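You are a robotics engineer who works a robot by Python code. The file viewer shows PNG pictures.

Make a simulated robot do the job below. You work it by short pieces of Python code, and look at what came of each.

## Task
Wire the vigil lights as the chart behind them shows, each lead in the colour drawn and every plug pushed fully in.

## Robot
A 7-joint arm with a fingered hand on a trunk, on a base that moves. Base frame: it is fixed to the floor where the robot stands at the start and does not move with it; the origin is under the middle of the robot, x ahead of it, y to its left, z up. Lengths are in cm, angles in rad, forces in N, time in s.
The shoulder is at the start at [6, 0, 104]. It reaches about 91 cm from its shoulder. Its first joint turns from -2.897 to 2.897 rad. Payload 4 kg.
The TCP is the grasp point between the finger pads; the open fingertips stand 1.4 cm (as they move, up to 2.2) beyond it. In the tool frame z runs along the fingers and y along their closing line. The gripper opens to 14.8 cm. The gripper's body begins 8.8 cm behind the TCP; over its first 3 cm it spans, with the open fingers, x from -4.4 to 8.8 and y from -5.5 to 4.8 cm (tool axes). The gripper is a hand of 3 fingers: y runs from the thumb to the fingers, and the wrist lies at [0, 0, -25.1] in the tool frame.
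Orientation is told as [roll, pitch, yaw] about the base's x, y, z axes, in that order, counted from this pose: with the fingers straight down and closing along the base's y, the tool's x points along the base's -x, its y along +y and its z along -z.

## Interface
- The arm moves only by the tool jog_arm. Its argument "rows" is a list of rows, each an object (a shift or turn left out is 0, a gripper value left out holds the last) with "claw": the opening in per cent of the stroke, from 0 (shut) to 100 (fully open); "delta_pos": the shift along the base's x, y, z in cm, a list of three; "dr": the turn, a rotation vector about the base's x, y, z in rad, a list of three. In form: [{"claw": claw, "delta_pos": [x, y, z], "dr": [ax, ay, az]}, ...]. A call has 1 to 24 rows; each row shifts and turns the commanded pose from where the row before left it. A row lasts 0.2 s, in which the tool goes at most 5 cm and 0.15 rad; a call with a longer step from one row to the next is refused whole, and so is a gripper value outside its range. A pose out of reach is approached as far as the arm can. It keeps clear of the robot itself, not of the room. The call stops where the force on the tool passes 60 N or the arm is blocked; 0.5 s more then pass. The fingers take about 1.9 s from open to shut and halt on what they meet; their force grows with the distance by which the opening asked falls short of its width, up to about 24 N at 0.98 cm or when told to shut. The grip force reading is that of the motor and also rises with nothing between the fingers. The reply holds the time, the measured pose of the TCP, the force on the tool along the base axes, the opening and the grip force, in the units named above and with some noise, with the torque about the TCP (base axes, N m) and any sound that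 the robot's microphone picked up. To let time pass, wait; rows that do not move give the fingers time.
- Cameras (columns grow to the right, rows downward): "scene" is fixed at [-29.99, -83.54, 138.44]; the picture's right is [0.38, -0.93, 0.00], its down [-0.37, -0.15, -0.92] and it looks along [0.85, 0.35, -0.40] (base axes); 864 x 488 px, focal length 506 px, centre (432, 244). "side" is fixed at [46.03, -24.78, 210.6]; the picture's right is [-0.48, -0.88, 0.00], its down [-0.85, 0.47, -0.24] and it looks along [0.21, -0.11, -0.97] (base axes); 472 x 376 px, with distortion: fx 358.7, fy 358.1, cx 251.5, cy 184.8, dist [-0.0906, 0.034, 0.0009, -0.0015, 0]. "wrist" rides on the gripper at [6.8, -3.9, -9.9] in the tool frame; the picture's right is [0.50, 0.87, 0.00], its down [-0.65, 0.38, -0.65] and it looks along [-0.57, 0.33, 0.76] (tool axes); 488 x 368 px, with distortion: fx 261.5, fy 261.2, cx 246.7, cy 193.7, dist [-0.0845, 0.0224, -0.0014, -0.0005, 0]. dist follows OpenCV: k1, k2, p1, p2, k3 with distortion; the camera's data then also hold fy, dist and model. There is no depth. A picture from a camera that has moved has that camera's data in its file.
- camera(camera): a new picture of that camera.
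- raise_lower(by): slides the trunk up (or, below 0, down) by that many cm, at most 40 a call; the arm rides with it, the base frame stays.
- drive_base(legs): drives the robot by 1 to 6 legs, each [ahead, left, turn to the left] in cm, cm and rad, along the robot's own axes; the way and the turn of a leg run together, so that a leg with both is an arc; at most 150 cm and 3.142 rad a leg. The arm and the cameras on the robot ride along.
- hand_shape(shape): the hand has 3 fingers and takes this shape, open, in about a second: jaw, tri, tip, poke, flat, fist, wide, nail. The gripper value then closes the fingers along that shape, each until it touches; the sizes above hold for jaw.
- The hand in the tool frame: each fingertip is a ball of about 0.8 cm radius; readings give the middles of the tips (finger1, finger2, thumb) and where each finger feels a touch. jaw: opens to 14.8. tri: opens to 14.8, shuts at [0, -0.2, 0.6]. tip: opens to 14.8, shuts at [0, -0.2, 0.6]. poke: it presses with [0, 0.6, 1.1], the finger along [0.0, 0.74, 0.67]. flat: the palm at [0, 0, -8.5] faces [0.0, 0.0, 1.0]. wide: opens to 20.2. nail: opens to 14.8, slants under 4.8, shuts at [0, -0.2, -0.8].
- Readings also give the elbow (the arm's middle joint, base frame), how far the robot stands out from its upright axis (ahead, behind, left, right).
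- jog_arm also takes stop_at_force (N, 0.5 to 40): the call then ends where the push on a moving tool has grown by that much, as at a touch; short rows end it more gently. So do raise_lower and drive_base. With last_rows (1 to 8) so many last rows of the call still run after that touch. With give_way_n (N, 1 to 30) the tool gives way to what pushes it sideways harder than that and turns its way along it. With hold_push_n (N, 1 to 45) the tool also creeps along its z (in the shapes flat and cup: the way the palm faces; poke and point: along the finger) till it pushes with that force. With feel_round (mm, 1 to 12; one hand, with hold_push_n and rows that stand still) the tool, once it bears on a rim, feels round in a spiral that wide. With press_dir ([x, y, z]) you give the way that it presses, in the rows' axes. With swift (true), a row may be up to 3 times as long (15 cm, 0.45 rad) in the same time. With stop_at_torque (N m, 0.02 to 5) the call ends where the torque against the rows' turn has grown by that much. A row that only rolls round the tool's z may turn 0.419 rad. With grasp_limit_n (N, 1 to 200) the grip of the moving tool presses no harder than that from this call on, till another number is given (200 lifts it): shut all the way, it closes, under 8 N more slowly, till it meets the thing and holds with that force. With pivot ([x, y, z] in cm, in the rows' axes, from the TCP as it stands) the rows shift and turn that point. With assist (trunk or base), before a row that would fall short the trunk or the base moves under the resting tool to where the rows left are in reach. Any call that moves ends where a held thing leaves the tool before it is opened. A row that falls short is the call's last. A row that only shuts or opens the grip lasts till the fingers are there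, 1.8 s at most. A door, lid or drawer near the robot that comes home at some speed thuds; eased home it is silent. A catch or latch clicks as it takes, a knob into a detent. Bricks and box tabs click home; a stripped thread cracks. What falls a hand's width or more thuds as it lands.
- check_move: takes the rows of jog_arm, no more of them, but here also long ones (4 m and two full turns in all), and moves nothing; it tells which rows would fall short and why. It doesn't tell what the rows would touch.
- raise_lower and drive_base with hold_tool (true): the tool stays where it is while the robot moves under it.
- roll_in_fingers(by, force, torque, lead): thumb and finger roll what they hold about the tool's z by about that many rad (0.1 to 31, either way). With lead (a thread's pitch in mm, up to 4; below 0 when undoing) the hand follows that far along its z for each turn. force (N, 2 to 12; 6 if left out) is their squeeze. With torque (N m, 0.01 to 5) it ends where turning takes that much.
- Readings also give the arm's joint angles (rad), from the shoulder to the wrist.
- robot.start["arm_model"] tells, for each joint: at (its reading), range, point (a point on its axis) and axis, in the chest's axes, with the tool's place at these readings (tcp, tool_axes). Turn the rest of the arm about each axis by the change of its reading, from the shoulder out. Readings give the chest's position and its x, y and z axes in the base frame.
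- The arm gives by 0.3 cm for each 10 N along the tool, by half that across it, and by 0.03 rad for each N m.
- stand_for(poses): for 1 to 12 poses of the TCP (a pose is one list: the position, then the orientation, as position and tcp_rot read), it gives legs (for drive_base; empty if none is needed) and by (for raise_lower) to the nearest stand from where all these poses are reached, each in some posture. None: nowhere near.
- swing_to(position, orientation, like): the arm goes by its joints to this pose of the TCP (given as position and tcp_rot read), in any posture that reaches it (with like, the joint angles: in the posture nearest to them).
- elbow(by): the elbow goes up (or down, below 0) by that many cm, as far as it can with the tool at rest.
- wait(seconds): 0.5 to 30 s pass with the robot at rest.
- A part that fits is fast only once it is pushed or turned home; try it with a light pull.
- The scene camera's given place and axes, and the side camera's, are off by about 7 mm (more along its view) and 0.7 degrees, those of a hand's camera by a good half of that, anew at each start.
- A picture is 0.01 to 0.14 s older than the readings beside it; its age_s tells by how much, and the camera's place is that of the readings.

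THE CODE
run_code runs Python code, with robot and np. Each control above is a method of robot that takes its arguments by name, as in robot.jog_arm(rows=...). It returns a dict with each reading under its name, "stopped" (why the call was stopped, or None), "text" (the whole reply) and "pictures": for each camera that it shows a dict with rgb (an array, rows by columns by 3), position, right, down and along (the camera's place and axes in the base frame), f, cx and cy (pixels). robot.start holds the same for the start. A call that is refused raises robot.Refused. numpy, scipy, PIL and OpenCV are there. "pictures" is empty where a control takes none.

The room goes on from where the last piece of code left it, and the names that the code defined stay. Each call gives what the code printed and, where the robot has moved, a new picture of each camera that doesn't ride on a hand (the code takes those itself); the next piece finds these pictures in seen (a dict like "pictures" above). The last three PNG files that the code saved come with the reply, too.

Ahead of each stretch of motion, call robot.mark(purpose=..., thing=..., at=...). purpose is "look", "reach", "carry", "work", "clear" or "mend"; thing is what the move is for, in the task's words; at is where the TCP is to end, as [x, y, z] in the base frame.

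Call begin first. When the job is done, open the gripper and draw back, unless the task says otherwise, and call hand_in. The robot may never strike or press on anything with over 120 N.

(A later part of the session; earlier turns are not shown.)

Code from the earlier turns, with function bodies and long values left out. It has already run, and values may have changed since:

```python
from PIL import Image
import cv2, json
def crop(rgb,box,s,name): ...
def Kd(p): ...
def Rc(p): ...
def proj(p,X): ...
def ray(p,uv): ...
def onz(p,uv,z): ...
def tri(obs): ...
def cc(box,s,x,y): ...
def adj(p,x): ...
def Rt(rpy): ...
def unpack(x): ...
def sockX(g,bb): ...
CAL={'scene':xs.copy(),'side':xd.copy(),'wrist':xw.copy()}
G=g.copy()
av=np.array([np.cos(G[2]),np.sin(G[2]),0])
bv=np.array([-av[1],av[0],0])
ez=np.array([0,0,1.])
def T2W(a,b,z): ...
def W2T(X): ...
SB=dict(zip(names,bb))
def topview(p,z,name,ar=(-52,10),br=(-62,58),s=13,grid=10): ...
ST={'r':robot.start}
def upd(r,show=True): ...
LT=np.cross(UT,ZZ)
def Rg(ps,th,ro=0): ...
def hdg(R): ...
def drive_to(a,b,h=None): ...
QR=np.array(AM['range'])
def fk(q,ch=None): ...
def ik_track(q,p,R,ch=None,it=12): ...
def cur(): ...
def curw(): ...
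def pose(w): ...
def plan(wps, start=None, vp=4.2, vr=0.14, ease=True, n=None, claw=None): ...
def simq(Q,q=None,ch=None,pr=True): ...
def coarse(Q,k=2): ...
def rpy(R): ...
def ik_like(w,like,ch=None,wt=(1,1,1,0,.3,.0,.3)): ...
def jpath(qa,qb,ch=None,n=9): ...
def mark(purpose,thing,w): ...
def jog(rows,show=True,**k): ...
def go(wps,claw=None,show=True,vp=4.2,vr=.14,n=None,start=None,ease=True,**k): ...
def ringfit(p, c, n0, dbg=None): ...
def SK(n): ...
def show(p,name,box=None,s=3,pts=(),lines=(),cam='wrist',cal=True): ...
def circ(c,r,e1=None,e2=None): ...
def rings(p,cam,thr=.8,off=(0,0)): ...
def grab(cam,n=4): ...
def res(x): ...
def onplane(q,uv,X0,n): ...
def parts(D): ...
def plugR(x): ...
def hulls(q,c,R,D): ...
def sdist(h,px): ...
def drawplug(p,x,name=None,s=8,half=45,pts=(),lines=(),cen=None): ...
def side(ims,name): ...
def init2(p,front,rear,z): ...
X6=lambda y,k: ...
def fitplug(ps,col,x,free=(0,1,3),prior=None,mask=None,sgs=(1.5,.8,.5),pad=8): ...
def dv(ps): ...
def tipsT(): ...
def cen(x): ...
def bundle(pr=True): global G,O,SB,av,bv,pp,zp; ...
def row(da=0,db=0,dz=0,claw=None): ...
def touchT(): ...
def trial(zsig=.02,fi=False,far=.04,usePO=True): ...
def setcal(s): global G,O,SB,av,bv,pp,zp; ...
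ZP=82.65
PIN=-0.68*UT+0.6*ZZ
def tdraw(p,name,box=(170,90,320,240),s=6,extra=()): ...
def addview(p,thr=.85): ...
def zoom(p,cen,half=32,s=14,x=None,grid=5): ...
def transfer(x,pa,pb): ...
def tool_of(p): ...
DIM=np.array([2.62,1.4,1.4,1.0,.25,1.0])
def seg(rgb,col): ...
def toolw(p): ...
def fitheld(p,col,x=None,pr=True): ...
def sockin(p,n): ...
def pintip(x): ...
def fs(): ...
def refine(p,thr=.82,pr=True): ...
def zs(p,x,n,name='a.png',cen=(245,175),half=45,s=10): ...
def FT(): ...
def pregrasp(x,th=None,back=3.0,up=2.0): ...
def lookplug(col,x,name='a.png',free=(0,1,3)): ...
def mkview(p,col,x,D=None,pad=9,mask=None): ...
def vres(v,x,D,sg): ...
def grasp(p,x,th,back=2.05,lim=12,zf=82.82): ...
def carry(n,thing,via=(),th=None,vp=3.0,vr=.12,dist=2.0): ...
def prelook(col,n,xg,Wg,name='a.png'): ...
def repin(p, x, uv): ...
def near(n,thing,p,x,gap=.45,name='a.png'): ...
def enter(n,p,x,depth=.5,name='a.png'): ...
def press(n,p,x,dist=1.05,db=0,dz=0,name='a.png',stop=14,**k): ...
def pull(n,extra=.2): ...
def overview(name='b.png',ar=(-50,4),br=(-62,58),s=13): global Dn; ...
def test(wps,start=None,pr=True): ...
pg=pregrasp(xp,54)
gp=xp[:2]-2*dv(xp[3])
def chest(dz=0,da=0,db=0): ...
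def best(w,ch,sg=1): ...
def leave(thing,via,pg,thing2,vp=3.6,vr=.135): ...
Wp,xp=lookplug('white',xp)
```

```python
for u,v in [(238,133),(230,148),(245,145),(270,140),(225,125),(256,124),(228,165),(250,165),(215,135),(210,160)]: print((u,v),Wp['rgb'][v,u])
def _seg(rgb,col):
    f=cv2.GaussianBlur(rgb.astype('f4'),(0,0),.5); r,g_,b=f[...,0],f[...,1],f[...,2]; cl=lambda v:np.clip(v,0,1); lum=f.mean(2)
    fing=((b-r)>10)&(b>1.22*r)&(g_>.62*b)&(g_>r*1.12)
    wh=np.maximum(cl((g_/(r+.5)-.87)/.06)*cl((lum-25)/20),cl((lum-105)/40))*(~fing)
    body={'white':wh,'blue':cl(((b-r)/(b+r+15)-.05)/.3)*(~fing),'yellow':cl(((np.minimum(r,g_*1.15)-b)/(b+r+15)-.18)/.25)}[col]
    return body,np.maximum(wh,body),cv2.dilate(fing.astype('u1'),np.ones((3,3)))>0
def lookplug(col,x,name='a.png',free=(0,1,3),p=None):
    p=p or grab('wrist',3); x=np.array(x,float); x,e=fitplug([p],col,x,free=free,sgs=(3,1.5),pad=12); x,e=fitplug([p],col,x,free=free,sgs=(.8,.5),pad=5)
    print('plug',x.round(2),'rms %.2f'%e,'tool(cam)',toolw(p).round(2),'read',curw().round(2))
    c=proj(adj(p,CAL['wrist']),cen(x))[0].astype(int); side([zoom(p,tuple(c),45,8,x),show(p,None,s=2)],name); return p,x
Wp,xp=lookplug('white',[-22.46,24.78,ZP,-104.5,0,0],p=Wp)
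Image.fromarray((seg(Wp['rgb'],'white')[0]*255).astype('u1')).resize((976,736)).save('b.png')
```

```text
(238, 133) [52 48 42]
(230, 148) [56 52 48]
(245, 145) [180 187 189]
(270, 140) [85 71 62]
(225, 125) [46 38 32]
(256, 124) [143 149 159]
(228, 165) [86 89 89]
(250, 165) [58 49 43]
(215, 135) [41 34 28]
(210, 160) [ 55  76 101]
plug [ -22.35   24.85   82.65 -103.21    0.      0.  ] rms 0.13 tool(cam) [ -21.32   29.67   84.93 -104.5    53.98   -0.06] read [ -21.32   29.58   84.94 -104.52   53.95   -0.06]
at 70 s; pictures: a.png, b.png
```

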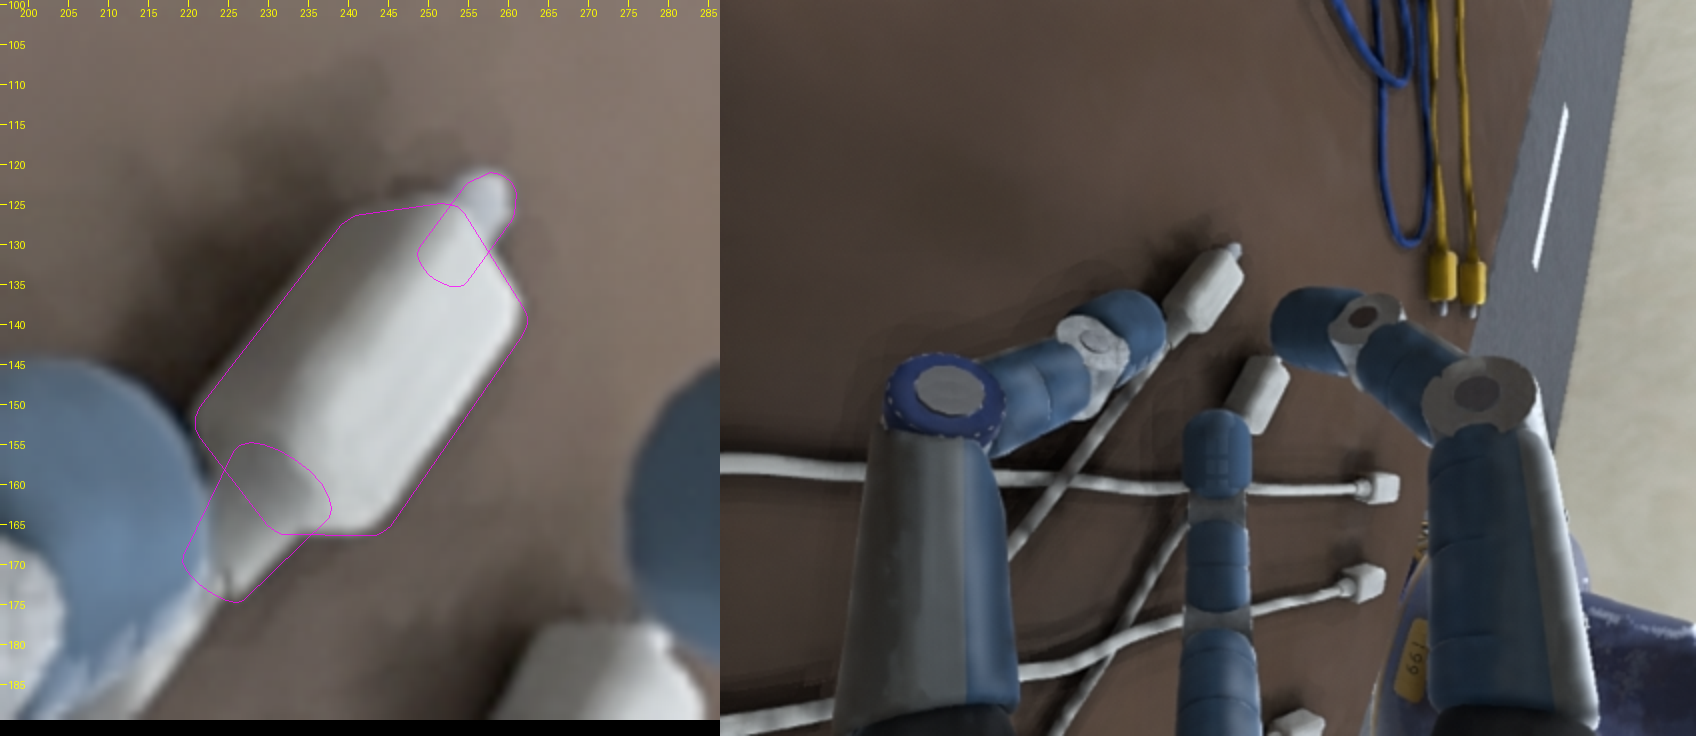

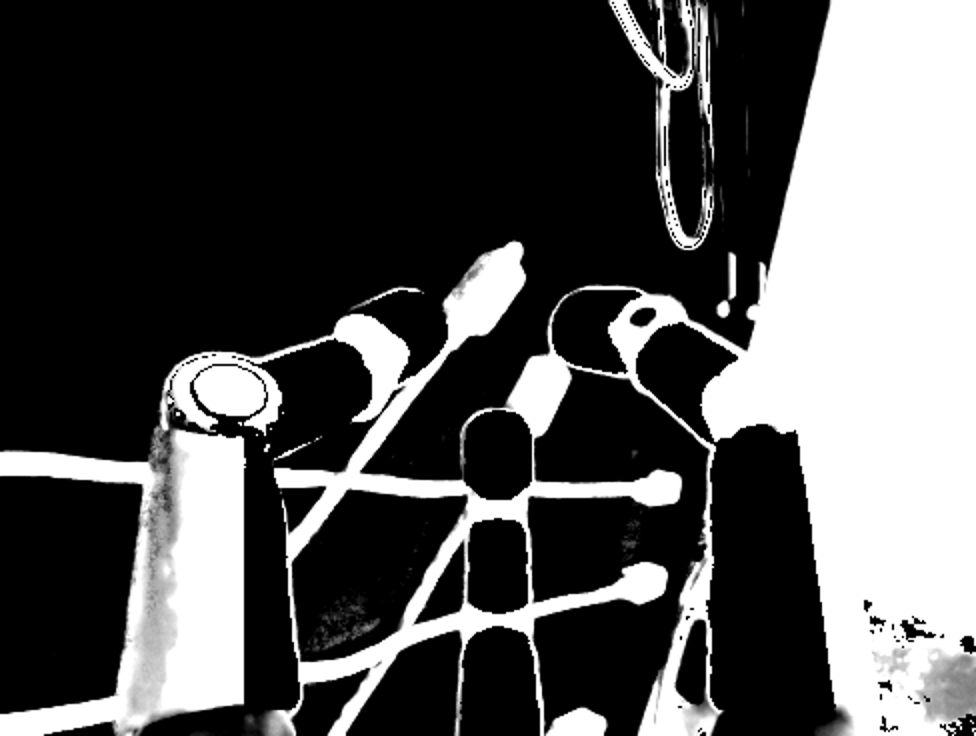

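```python
def gripped(col,xp,name='a.png'):
    p=grab('wrist',3); w=toolw(p); x0=np.array([*(w[:2]+2.05*dv(w[3])),ZP,w[3],0,0])
    ST['held']=True
    try: x,e=fitplug([p],col,x0,sgs=(1.5,.8,.5),pad=4,prior=lambda z:np.array([(z[3]-w[3])/1.0]))
    finally: ST['held']=False
    pt=pintip(x); v=pt[:2]-w[:2]; print('held',x.round(2),'rms %.2f'%e,'pin from pinch: along %.2f left %.2f down %.2f'%(v@dv(w[3]),v@dv(w[3]+90),w[2]-ZP),'read z %.2f'%curw()[2],'pin px',proj(adj(p,CAL['wrist']),T2W(*pt))[0].round(1))
    side([zoom(p,(243,178),42,9,x),show(p,None,s=2)],name); return p,x
r=grasp(Wp,xp,54,zf=82.74)
Wg,xg=gripped('white',xp)
```

```text
t 72.7 stop None | pinch [-21.79  26.63  82.81] psi -103.1 th 54.0 roll -0.0 | F(abz) [-0.4  0.9  3. ] w 1.54 gf 12.7 q [ 0.07  1.17  0.6   1.18  1.89 -1.74  0.45]
   mean force [0.13, 0.57, 3.73]
   touch [[0.3, 0.29, 1.03], [-0.89, 0.35, 0.53], [-0.33, -0.92, 0.6]]
   joints allow a turn about the tool's z of [2.618, -3.491]
   t 72.7 w 1.54 gf 12.7 r [0.62 1.55 1.31] z [0.15 0.51 0.53] tipz [84.12 82.89 82.87] touch [[-22.11, 25.69, 83.43], [-22.52, 26.81, 82.92], [-21.17, 26.53, 82.75]] mF [0.13, 0.57, 3.73]
[-0.1  0.6  3.7]
held [ -22.65   24.37   82.65 -101.82    0.      0.  ] rms 0.38 pin from pinch: along 3.51 left -0.30 down 0.32 read z 82.81 pin px [267.5 151.5]
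at 73 s; pictures: scene, side, a.png
```

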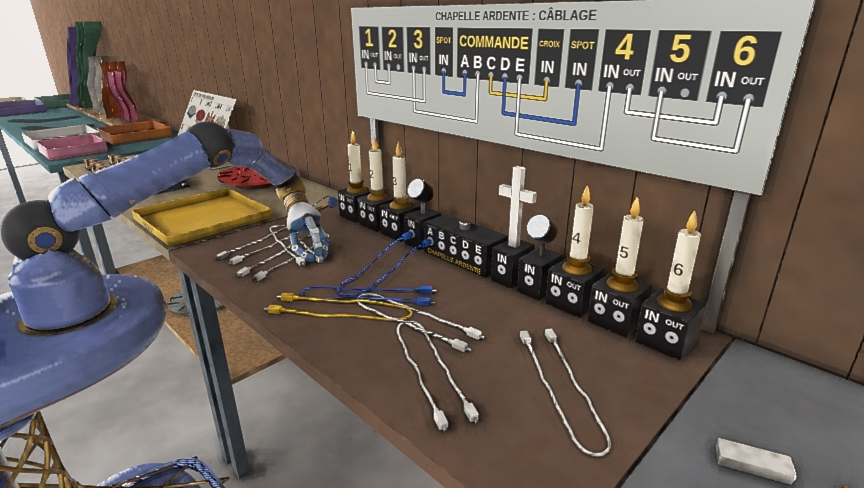

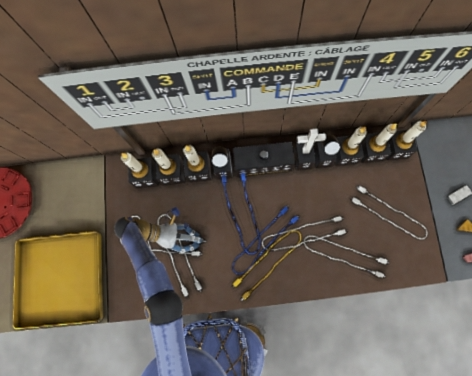

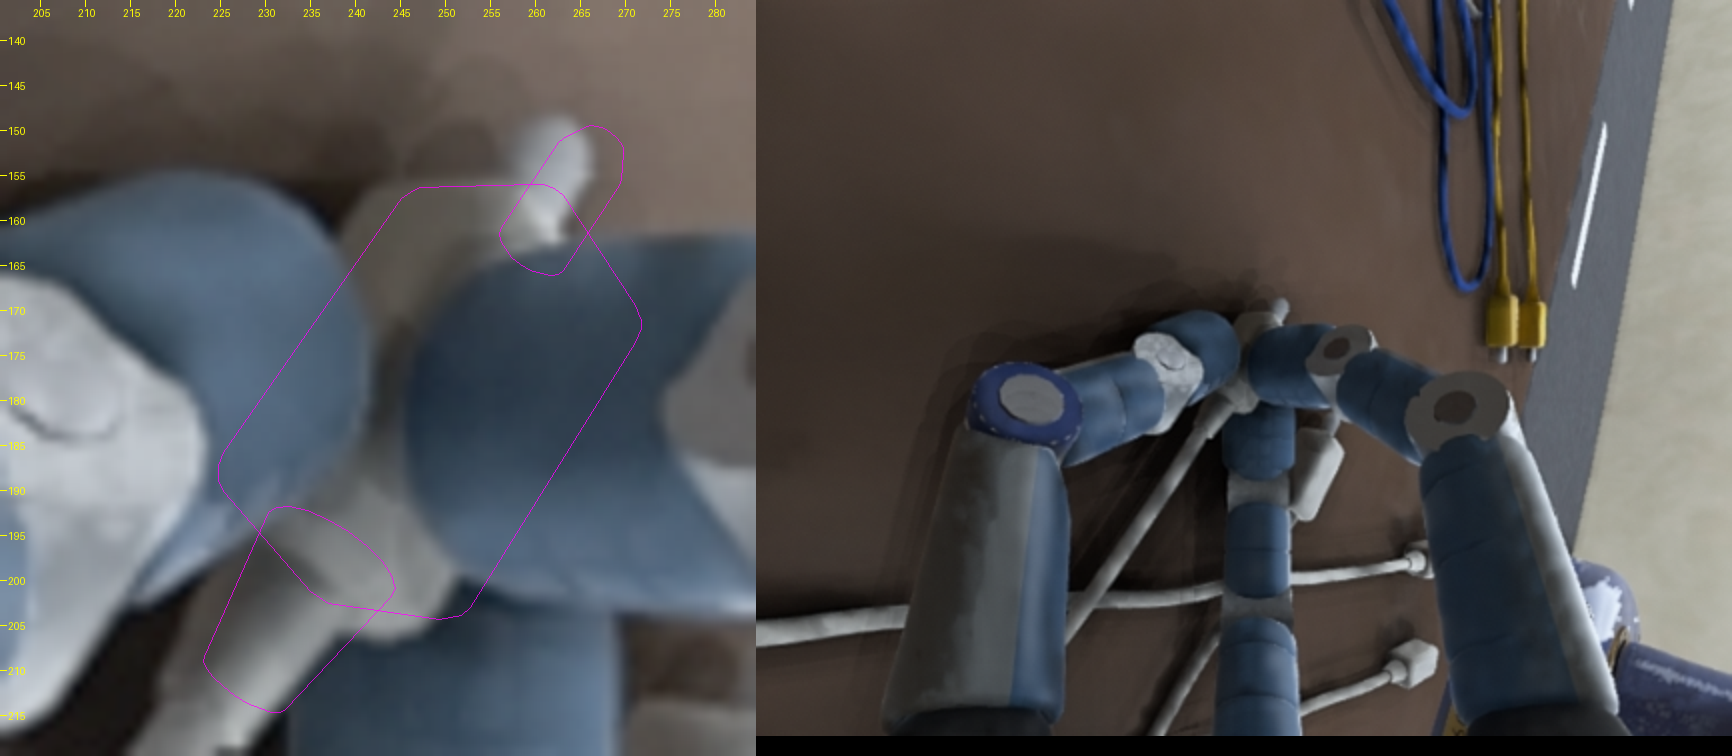

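```python
def ontable(p,tip,rel=None):
    q=adj(p,CAL['wrist']); w=toolw(p); rd=W2T(np.array(p['state']['position'])+Rt(p['state']['tcp_rot'])@PIN); z=ZP+(w[2]-rd[2])/2
    t=W2T(onz(q,tip,z))[0]; ps=w[3]
    if rel is not None:
        dd=t-W2T(onz(q,rel,z))[0]; ps=np.degrees(np.arctan2(dd[1],dd[0]))
    v=t[:2]-w[:2]; print('pin from pinch: along %.2f left %.2f down %.2f yaw %.1f'%(v@dv(w[3]),v@dv(w[3]+90),w[2]-z,(ps-w[3]+180)%360-180))
    return np.array([*(t[:2]-DIM[3]*dv(ps)),z,ps,0,0])
def carry(n,thing,via=(),th=None,vp=3.0,vr=.12,dist=2.0):
    w=curw(); w[3]+=360*np.round((ST['psi']-w[3])/360); th=ST['thg'] if th is None else th
    tgt=(-3.2-dist,SB[n]-.08,G[3]+.45,0,th); mark('carry',thing,tgt)
    w1=w.copy(); w1[2]+=.9
    rows,Q=plan(list(via)+[tgt],start=w1,vp=vp,vr=vr); rows=[row(dz=.4),row(dz=.6)]+rows+[row(),row(),row()]
    while len(rows)>24:
        k=min(24,len(rows)-6); r=jog(rows[:k],False); rows=rows[k:]
        if r['stopped']: upd(r); fs(); return r
    r=jog(rows); ST['psi']=0; fs(); return r
xg=ontable(Wg,(263.8,150.5),(222,212.5))
w=curw()
r=carry('3I','white lead',via=[(w[0]+.6,w[1],86,-98,54),(-13,25,87.3,-42,54)])
Wi,xi=prelook('white','3I',xg,Wg)
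```

```text
pin from pinch: along 3.23 left 0.04 down 0.24 yaw 1.2
t 77.4 stop None | pinch [-5.38 26.02 86.45] psi -0.1 th 54.2 roll 0.1 | F(abz) [0.5 0.5 0.3] w 1.48 gf 5.4 q [ 0.62  0.9   0.68  1.71  0.56 -0.36  0.02]
   mean force [0.23, 0.29, -0.23]
   touch [None, [-0.9, 0.26, 0.49], [-0.31, -0.97, 0.47]]
   joints allow a turn about the tool's z of [4.363, -6.283]
   t 77.4 w 1.48 gf 5.4 r [0.62 1.36 1.52] z [0.15 0.51 0.46] tipz [87.76 86.56 86.51] touch [None, [-5.45, 25.35, 86.54], [-5.53, 26.71, 86.46]] mF [0.23, 0.29, -0.23]
refine ['2O', '3I'] [-0.05  0.02  0.09] res 0.34
as gripped [-3.06 26.04 86.27  1.05  0.25  0.09] pin [-2.06 26.06 86.27] socket 26.01 85.95 pin px [263.8 150.5]
at 78 s; pictures: scene, side, a.png
```

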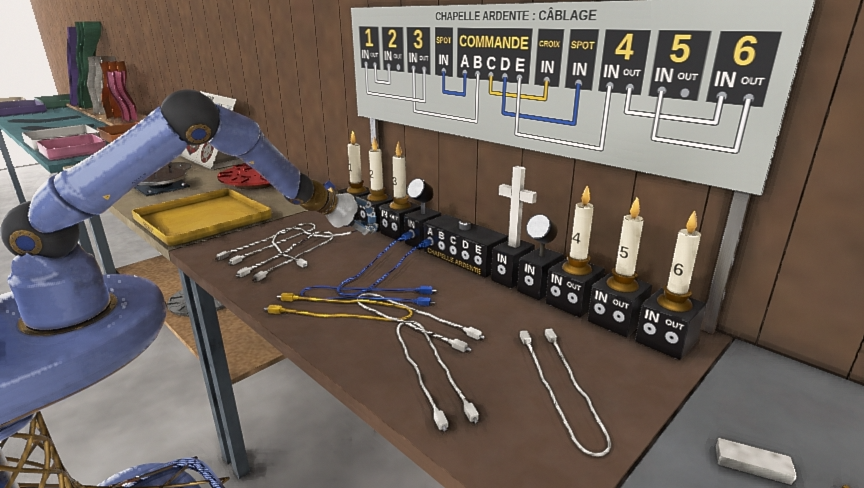

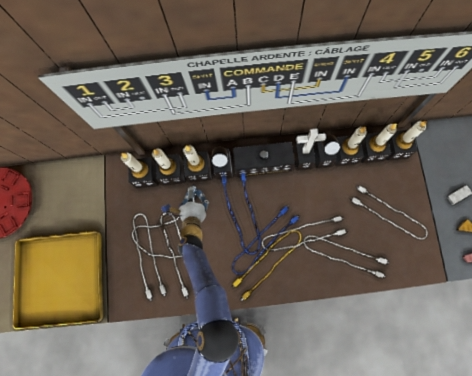

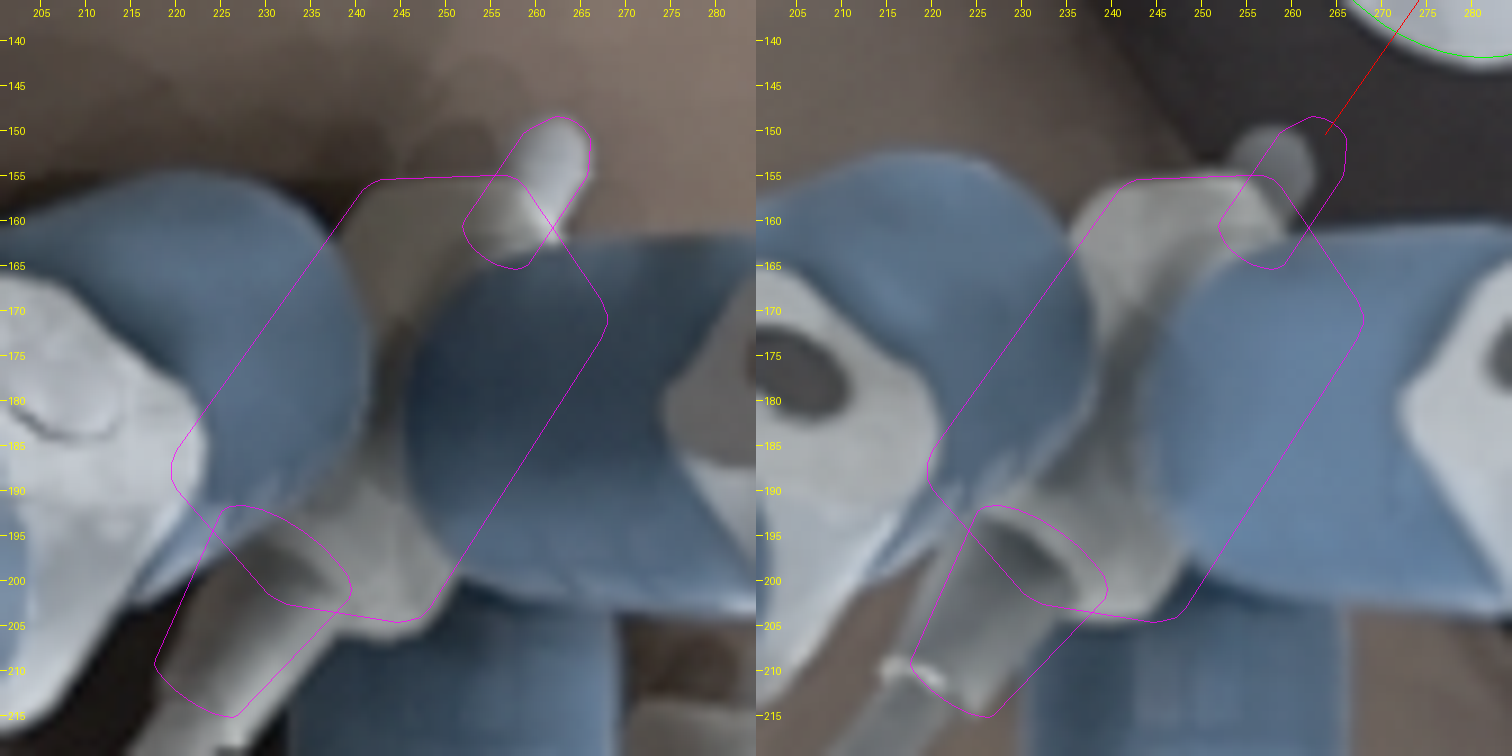

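```python
def lat(p):
    r=p['state']; t=r.get('touch') or [None]*3; f=np.array(r['fingertips']); a=(f[1]+f[2])@LT/2
    return (a+(np.array(t[1])+t[2])@LT/2)/2 if t[1] and t[2] else a
def held(Wi,xi,Wg,tip):
    dl=lat(Wi)-lat(Wg); y=np.array(xi,float); y[1]+=dl*.8; y=repin(Wi,y,tip); w=toolw(Wi); print('side shift %.2f'%dl,'pin',pintip(y).round(2),'from pinch',(pintip(y)-w[:3]).round(2),'lat %.2f'%lat(Wi)); return y
xi=held(Wi,xi,Wg,(260,151.5))
Wn,xn=near('3I','white lead',Wi,xi)
```

```text
side shift 0.13 pin [-2.25 26.16 86.15] from pinch [ 3.04  0.13 -0.34] lat 0.03
shift [ 1.8  -0.15 -0.21]
t 78.6 stop None | pinch [-3.58 25.89 86.18] psi -0.2 th 54.2 roll 0.1 | F(abz) [ 0.1  1.2 -0.4] w 1.5 gf 5.4 q [ 0.57  0.93  0.64  1.63  0.59 -0.32 -0.  ]
   touch [None, [-0.9, 0.12, 0.45], [-0.32, -0.92, 0.53]]
   joints allow a turn about the tool's z of [4.538, -6.283]
   t 78.6 w 1.5 gf 5.4 r [0.75 1.36 1.52] z [0.31 0.51 0.46] tipz [87.5  86.29 86.24] touch [None, [-3.72, 25.34, 86.23], [-3.67, 26.53, 86.17]] mF None
refine ['2O', '3I'] [-0.01  0.02  0.11] res 0.41
pin [-0.57 25.98 85.89] socket 26.01 85.95 pin px [260.  151.5]
at 79 s; pictures: scene, side, a.png
```

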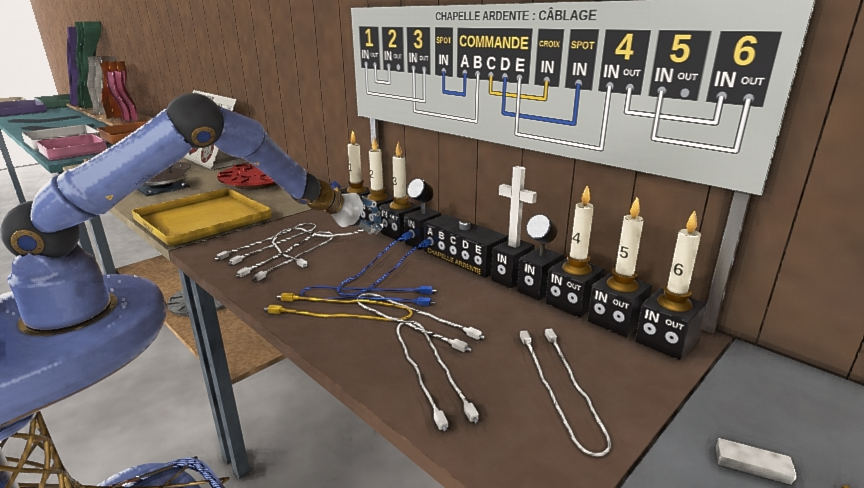

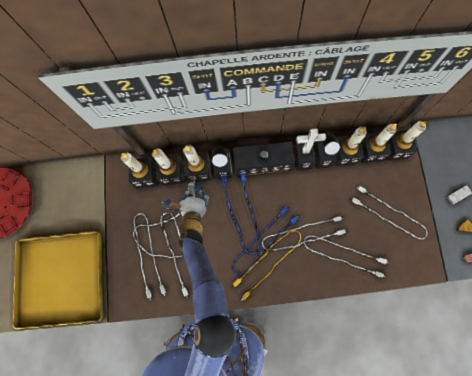

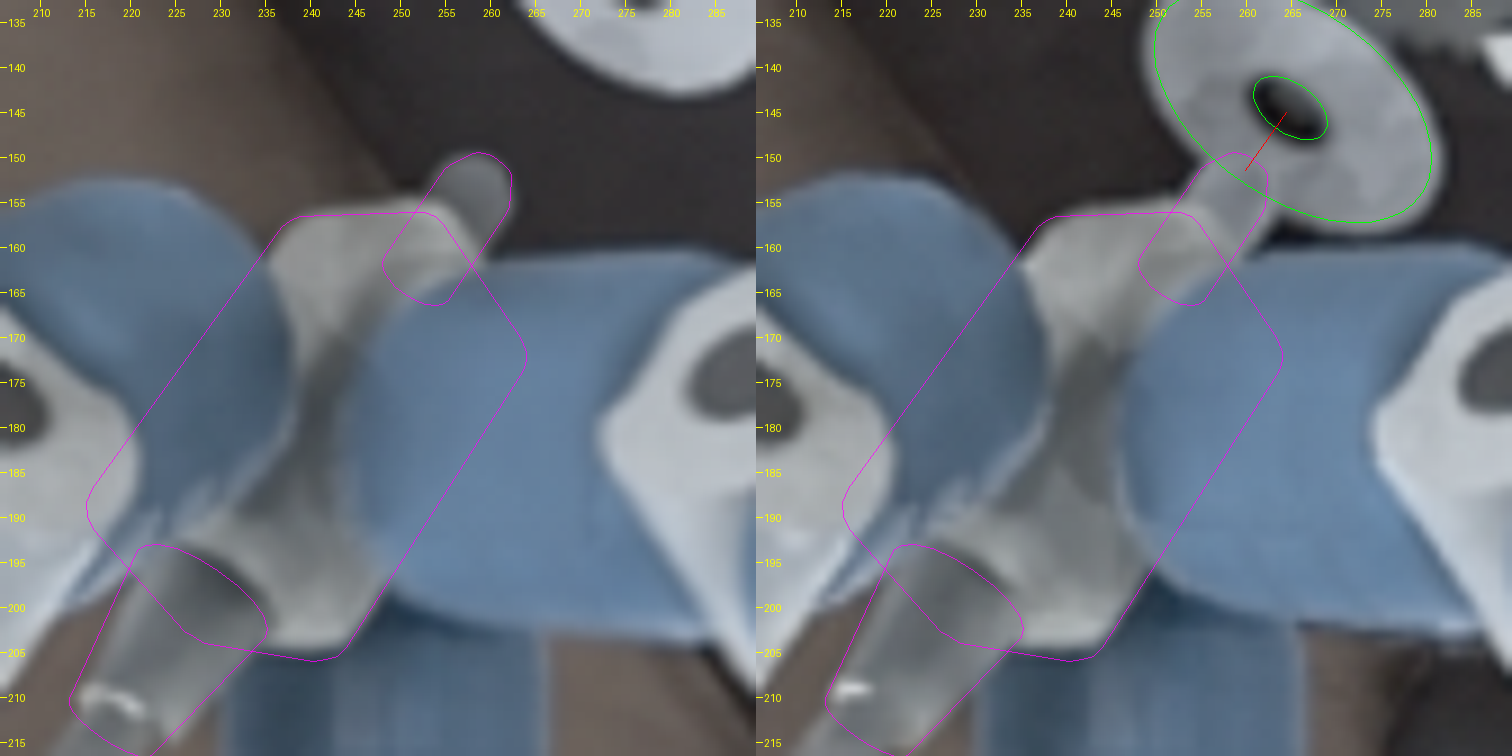

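```python
We,xe=enter('3I',Wn,xn,depth=.27)
r=jog([row(claw=3),row(),row(),row()],grasp_limit_n=17); fs(); print(FT())
We2=refine(grab('wrist',2),.8); zs(We2,transfer(xe,We,We2),'3I','b.png',(248,175),42,9)
```

```text
shift [0.57 0.03 0.05]
t 80.9 stop None | pinch [-2.85 25.7  86.25] psi -0.1 th 54.3 roll 0.1 | F(abz) [-2.9  0.7  0.6] w 1.55 gf 11.9 q [ 0.55  0.93  0.61  1.6   0.61 -0.29 -0.01]
   mean force [-2.15, 2.35, 0.6]
   touch [[0.1, -0.04, 0.89], [-0.94, 0.21, 0.49], [-0.37, -1.0, 0.51]]
   joints allow a turn about the tool's z of [4.538, -6.283]
   t 80.9 w 1.55 gf 11.9 r [0.4  1.39 1.52] z [0.14 0.41 0.46] tipz [87.39 86.32 86.31] touch [[-2.17, 25.78, 86.68], [-2.95, 25.05, 86.29], [-3.0, 26.38, 86.19]] mF [-2.15, 2.35, 0.6]
F [-2.9  1.3  0.6]
refine ['2O'] [0.06 0.05 0.04] res 0.08
pin [ 0.2  25.97 85.98]
t 82.1 stop None | pinch [-2.82 25.7  86.28] psi -0.1 th 54.3 roll 0.2 | F(abz) [-2.5  1.1  1.9] w 1.59 gf 17.1 q [ 0.55  0.93  0.61  1.6   0.61 -0.3  -0.01]
   mean force [-1.87, 1.84, 1.61]
   touch [[-0.03, 0.03, 0.84], [-0.88, 0.26, 0.49], [-0.17, -0.99, 0.47]]
   joints allow a turn about the tool's z of [4.538, -6.283]
   t 82.1 w 1.59 gf 17.1 r [0.31 1.39 1.52] z [0.07 0.41 0.46] tipz [87.38 86.35 86.34] touch [[-2.24, 25.66, 86.68], [-2.89, 25.03, 86.38], [-2.91, 26.47, 86.39]] mF [-1.87, 1.84, 1.61]
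[-2.4  1.   1.6]
refine ['2O'] [0.06 0.04 0.04] res 0.08
at 82 s; pictures: scene, side, a.png, b.png
```

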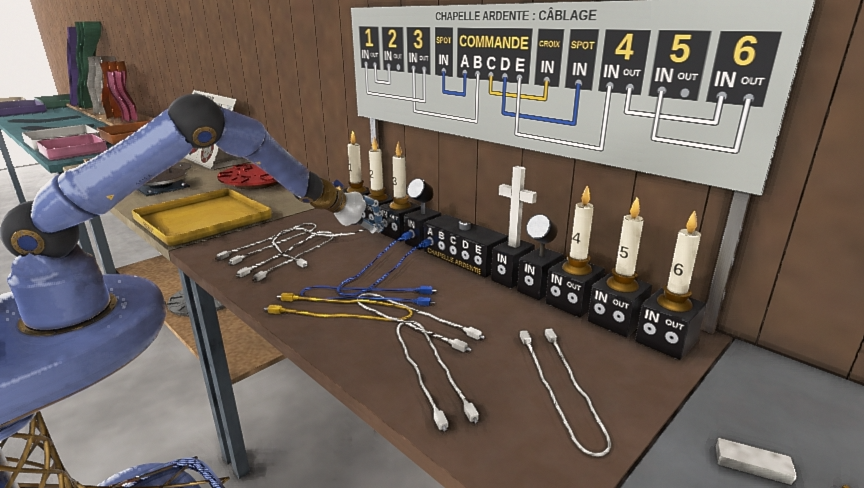

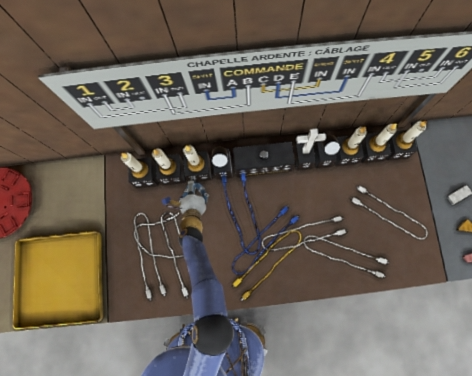

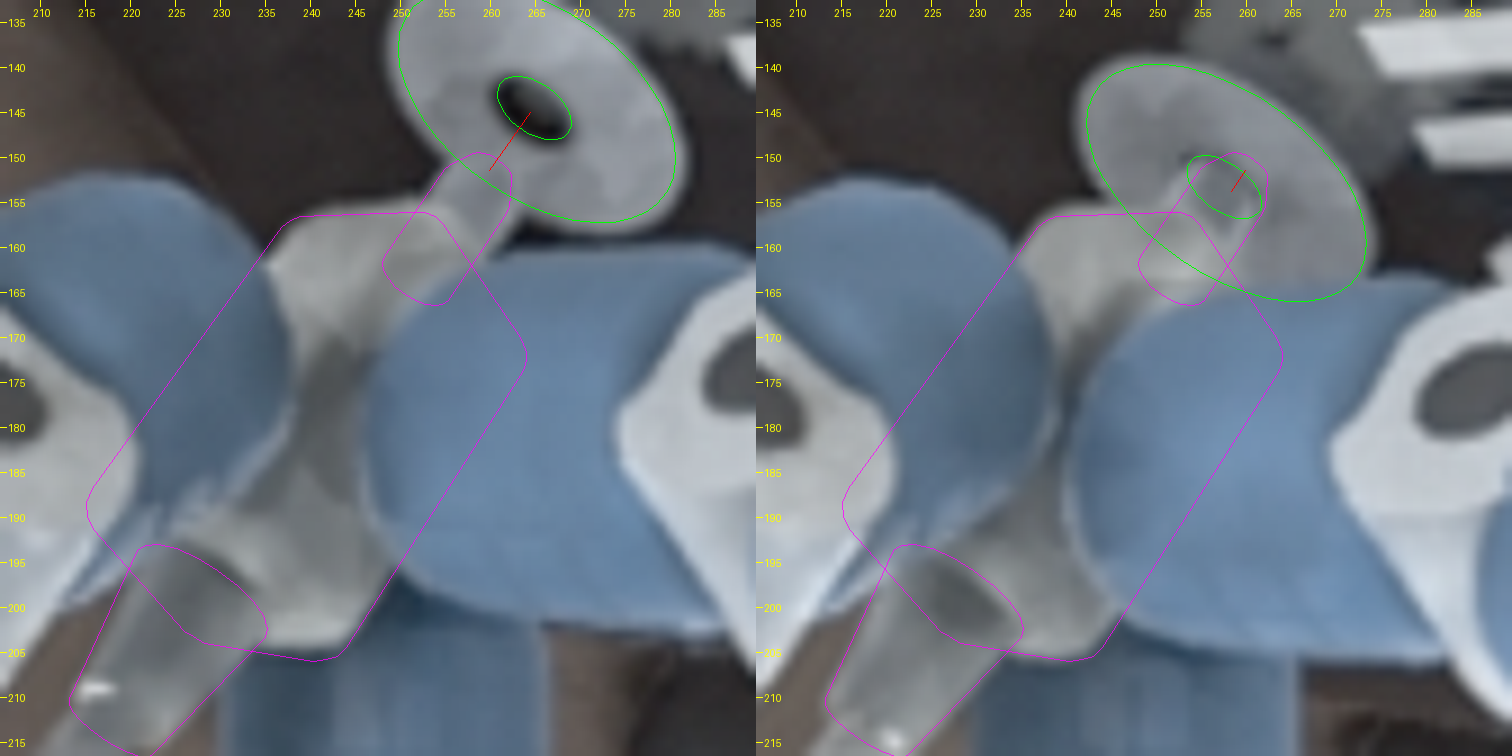

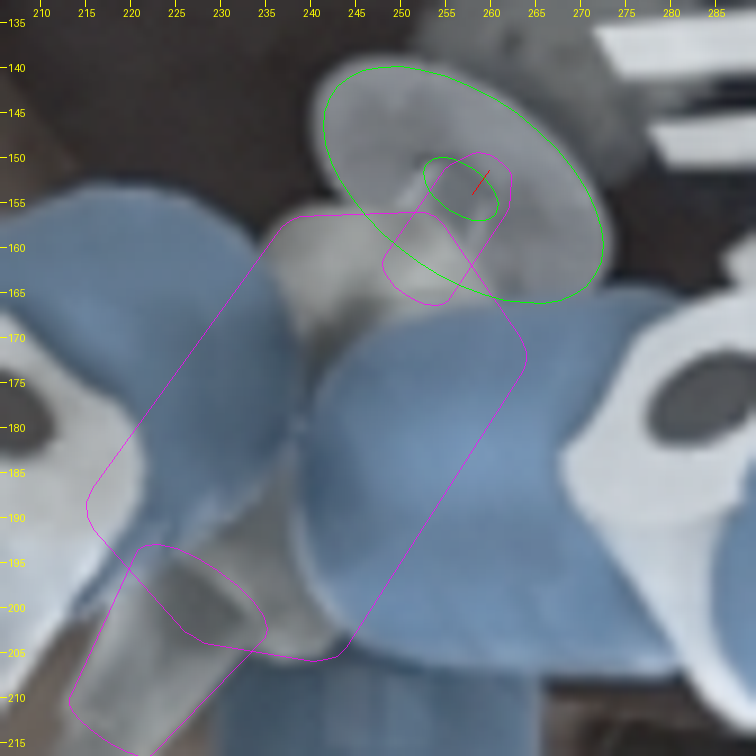

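```python
Ws,xs2=press('3I',We2,transfer(xe,We,We2),1.25,db=.08,stop=18)
if ST['r'].get('heard'): pull('3I',.25)
overview(br=(-20,58),s=18)
```

```text
t 84.9 stop None | pinch [-1.94 25.88 86.43] psi -0.1 th 54.0 roll 0.1 | F(abz) [-14.3  -1.3   2.8] w 1.64 gf 17.4 q [ 0.5   0.94  0.57  1.55  0.65 -0.26 -0.02]
   mean force [-14.53, 4.34, 2.87]
   touch [[0.06, -0.15, 0.8], [-1.0, 0.12, 0.37], [-0.32, -1.17, 0.48]]
   joints allow a turn about the tool's z of [4.538, -6.283]
   heard snap
   t 84.9 w 1.64 gf 17.4 r [0.16 1.48 1.52] z [-0.07  0.44  0.46] tipz [87.47 86.31 86.49] touch [[-1.39, 26.03, 86.84], [-2.2, 25.27, 86.46], [-2.14, 26.73, 86.35]] mF [-14.53, 4.34, 2.87]
F [-15.1  -1.6   2.9] heard snap
refine ['2O'] [0.04 0.14 0.01] res 0.13
pin [ 1.13 26.06 86.07]
t 86.6 stop None | pinch [-2.05 25.91 86.3 ] psi -0.1 th 54.4 roll 0.2 | F(abz) [ 2.8 -1.   0.9] w 1.59 gf 17.0 q [ 0.52  0.94  0.59  1.57  0.62 -0.28 -0.01]
   mean force [2.91, -1.51, 0.78]
   touch [[-0.01, 0.22, 0.92], [-0.95, 0.23, 0.38], [-0.19, -0.99, 0.5]]
   joints allow a turn about the tool's z of [4.538, -6.283]
pull F [ 3.3 -0.3  0.8] None
at 87 s; pictures: scene, side, a.png, b.png
```

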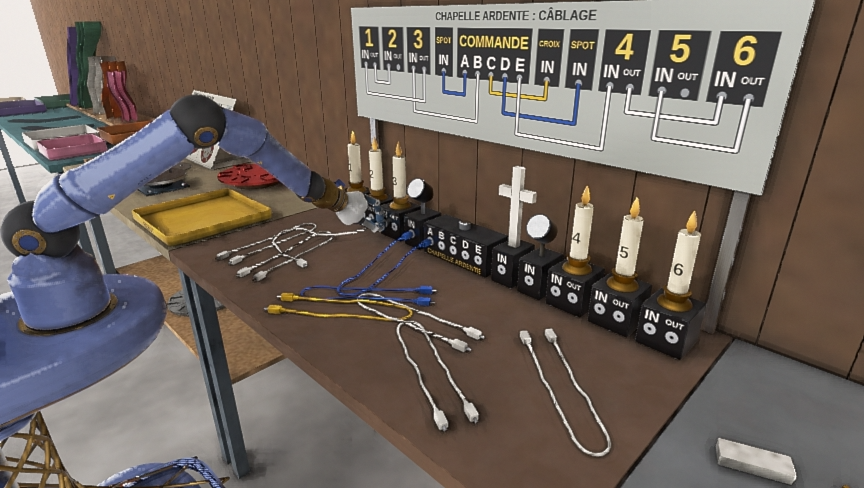

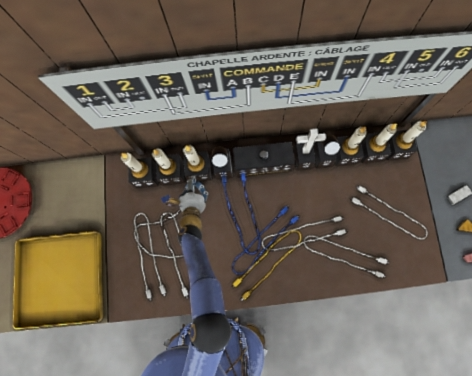

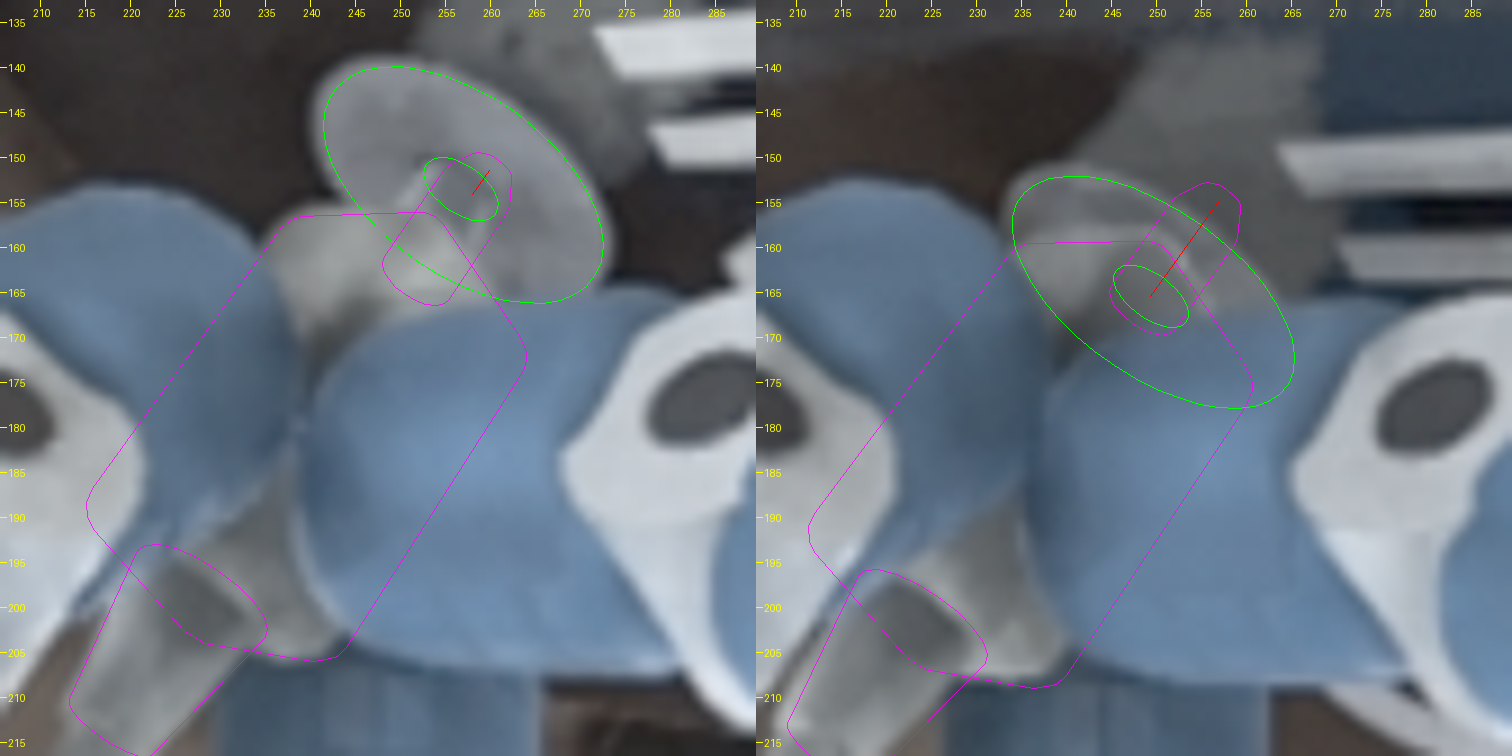

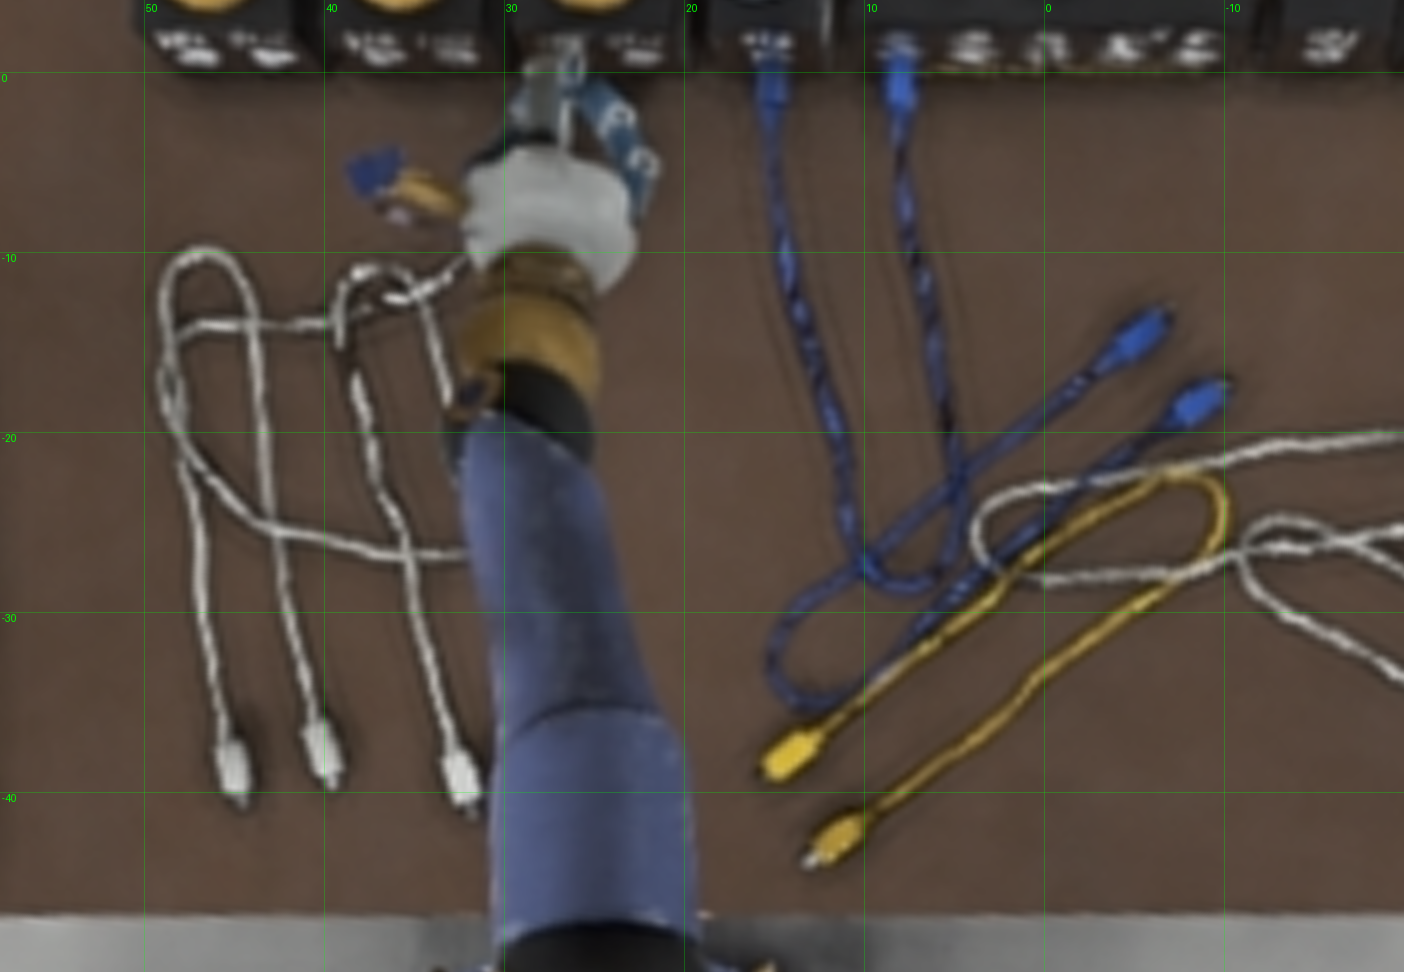

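```python
def sceneview(name='c.png',ar=(-46,0),br=(15,58),s=20):
    global Sn; Sn=grab('scene',6); return topview(adj(Sn,CAL['scene']),ZP,name,ar=ar,br=br,s=s,grid=5)
sceneview(); crop(Sn['rgb'],(205,205,375,290),9,'a.png')
print(fitplug([Wg],'white',[-26.5,26.5,ZP,-98,0,0],sgs=(2,1,.5),pad=4))
```

```text
(array([-26.672,  26.289,  82.65 , -97.011,   0.   ,   0.   ]), np.float64(0.25106108612095596))
at 87 s; pictures: c.png, a.png
```

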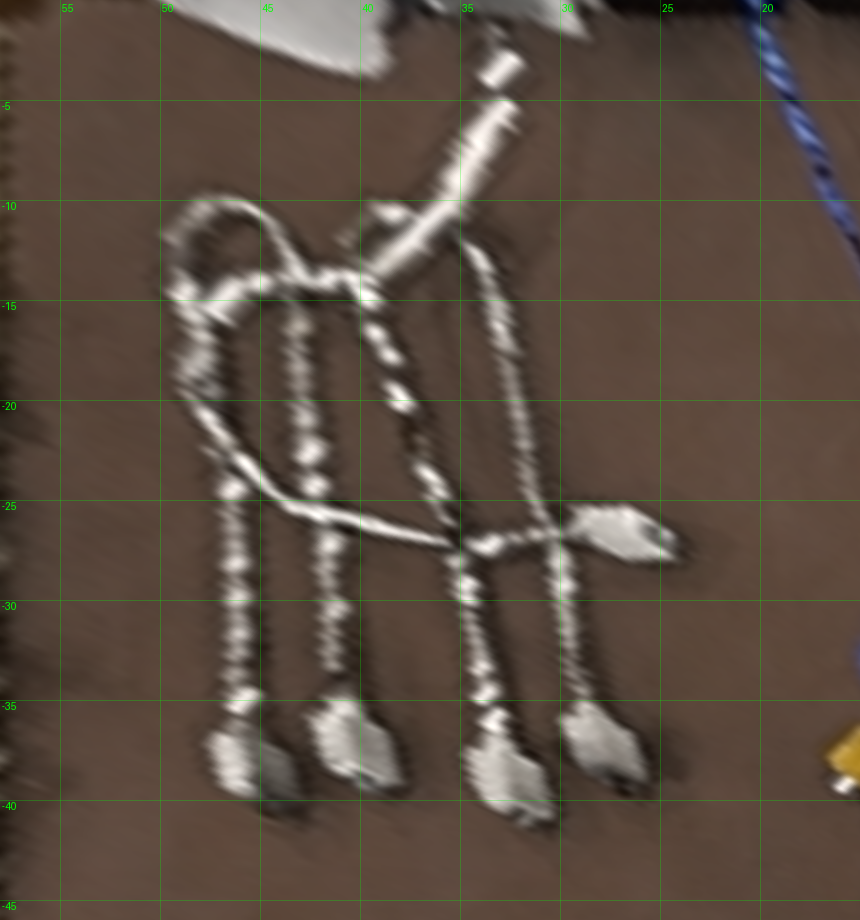

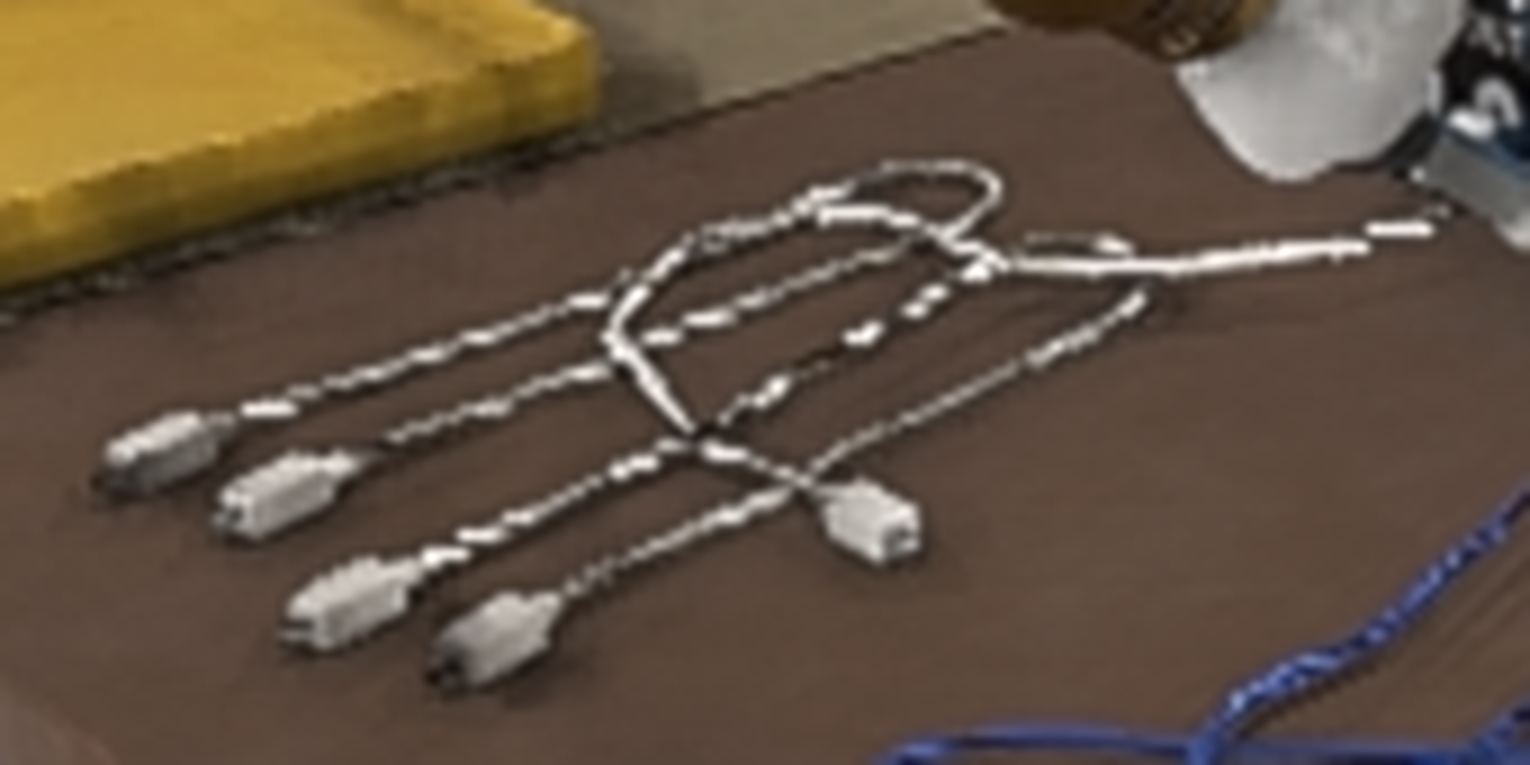

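```python
xp=np.array([-26.6,25.75,ZP,-90,0,0]); pg=pregrasp(xp,55)
r=leave('white lead',[(-9,26,89.5,-8,54),(-19,27,89.5,-48,55)],pg,'white lead')
Wp,xp=lookplug('white',xp)
```

```text
t 91.8 stop None | pinch [-27.    30.92  84.97] psi -89.9 th 54.4 roll -0.1 | F(abz) [-0.5  0.3  0.4] w 3.26 gf 0.1 q [ 0.05  0.97  0.63  1.61  1.88 -1.64  0.57]
   joints allow a turn about the tool's z of [2.443, -3.491]
plug [-26.76  25.41  82.65 -90.36   0.     0.  ] rms 0.27 tool(cam) [-26.97  30.98  85.02 -90.08  54.43  -0.28] read [-27.    30.92  84.97 -89.87  54.42  -0.12]
at 92 s; pictures: scene, side, a.png
```

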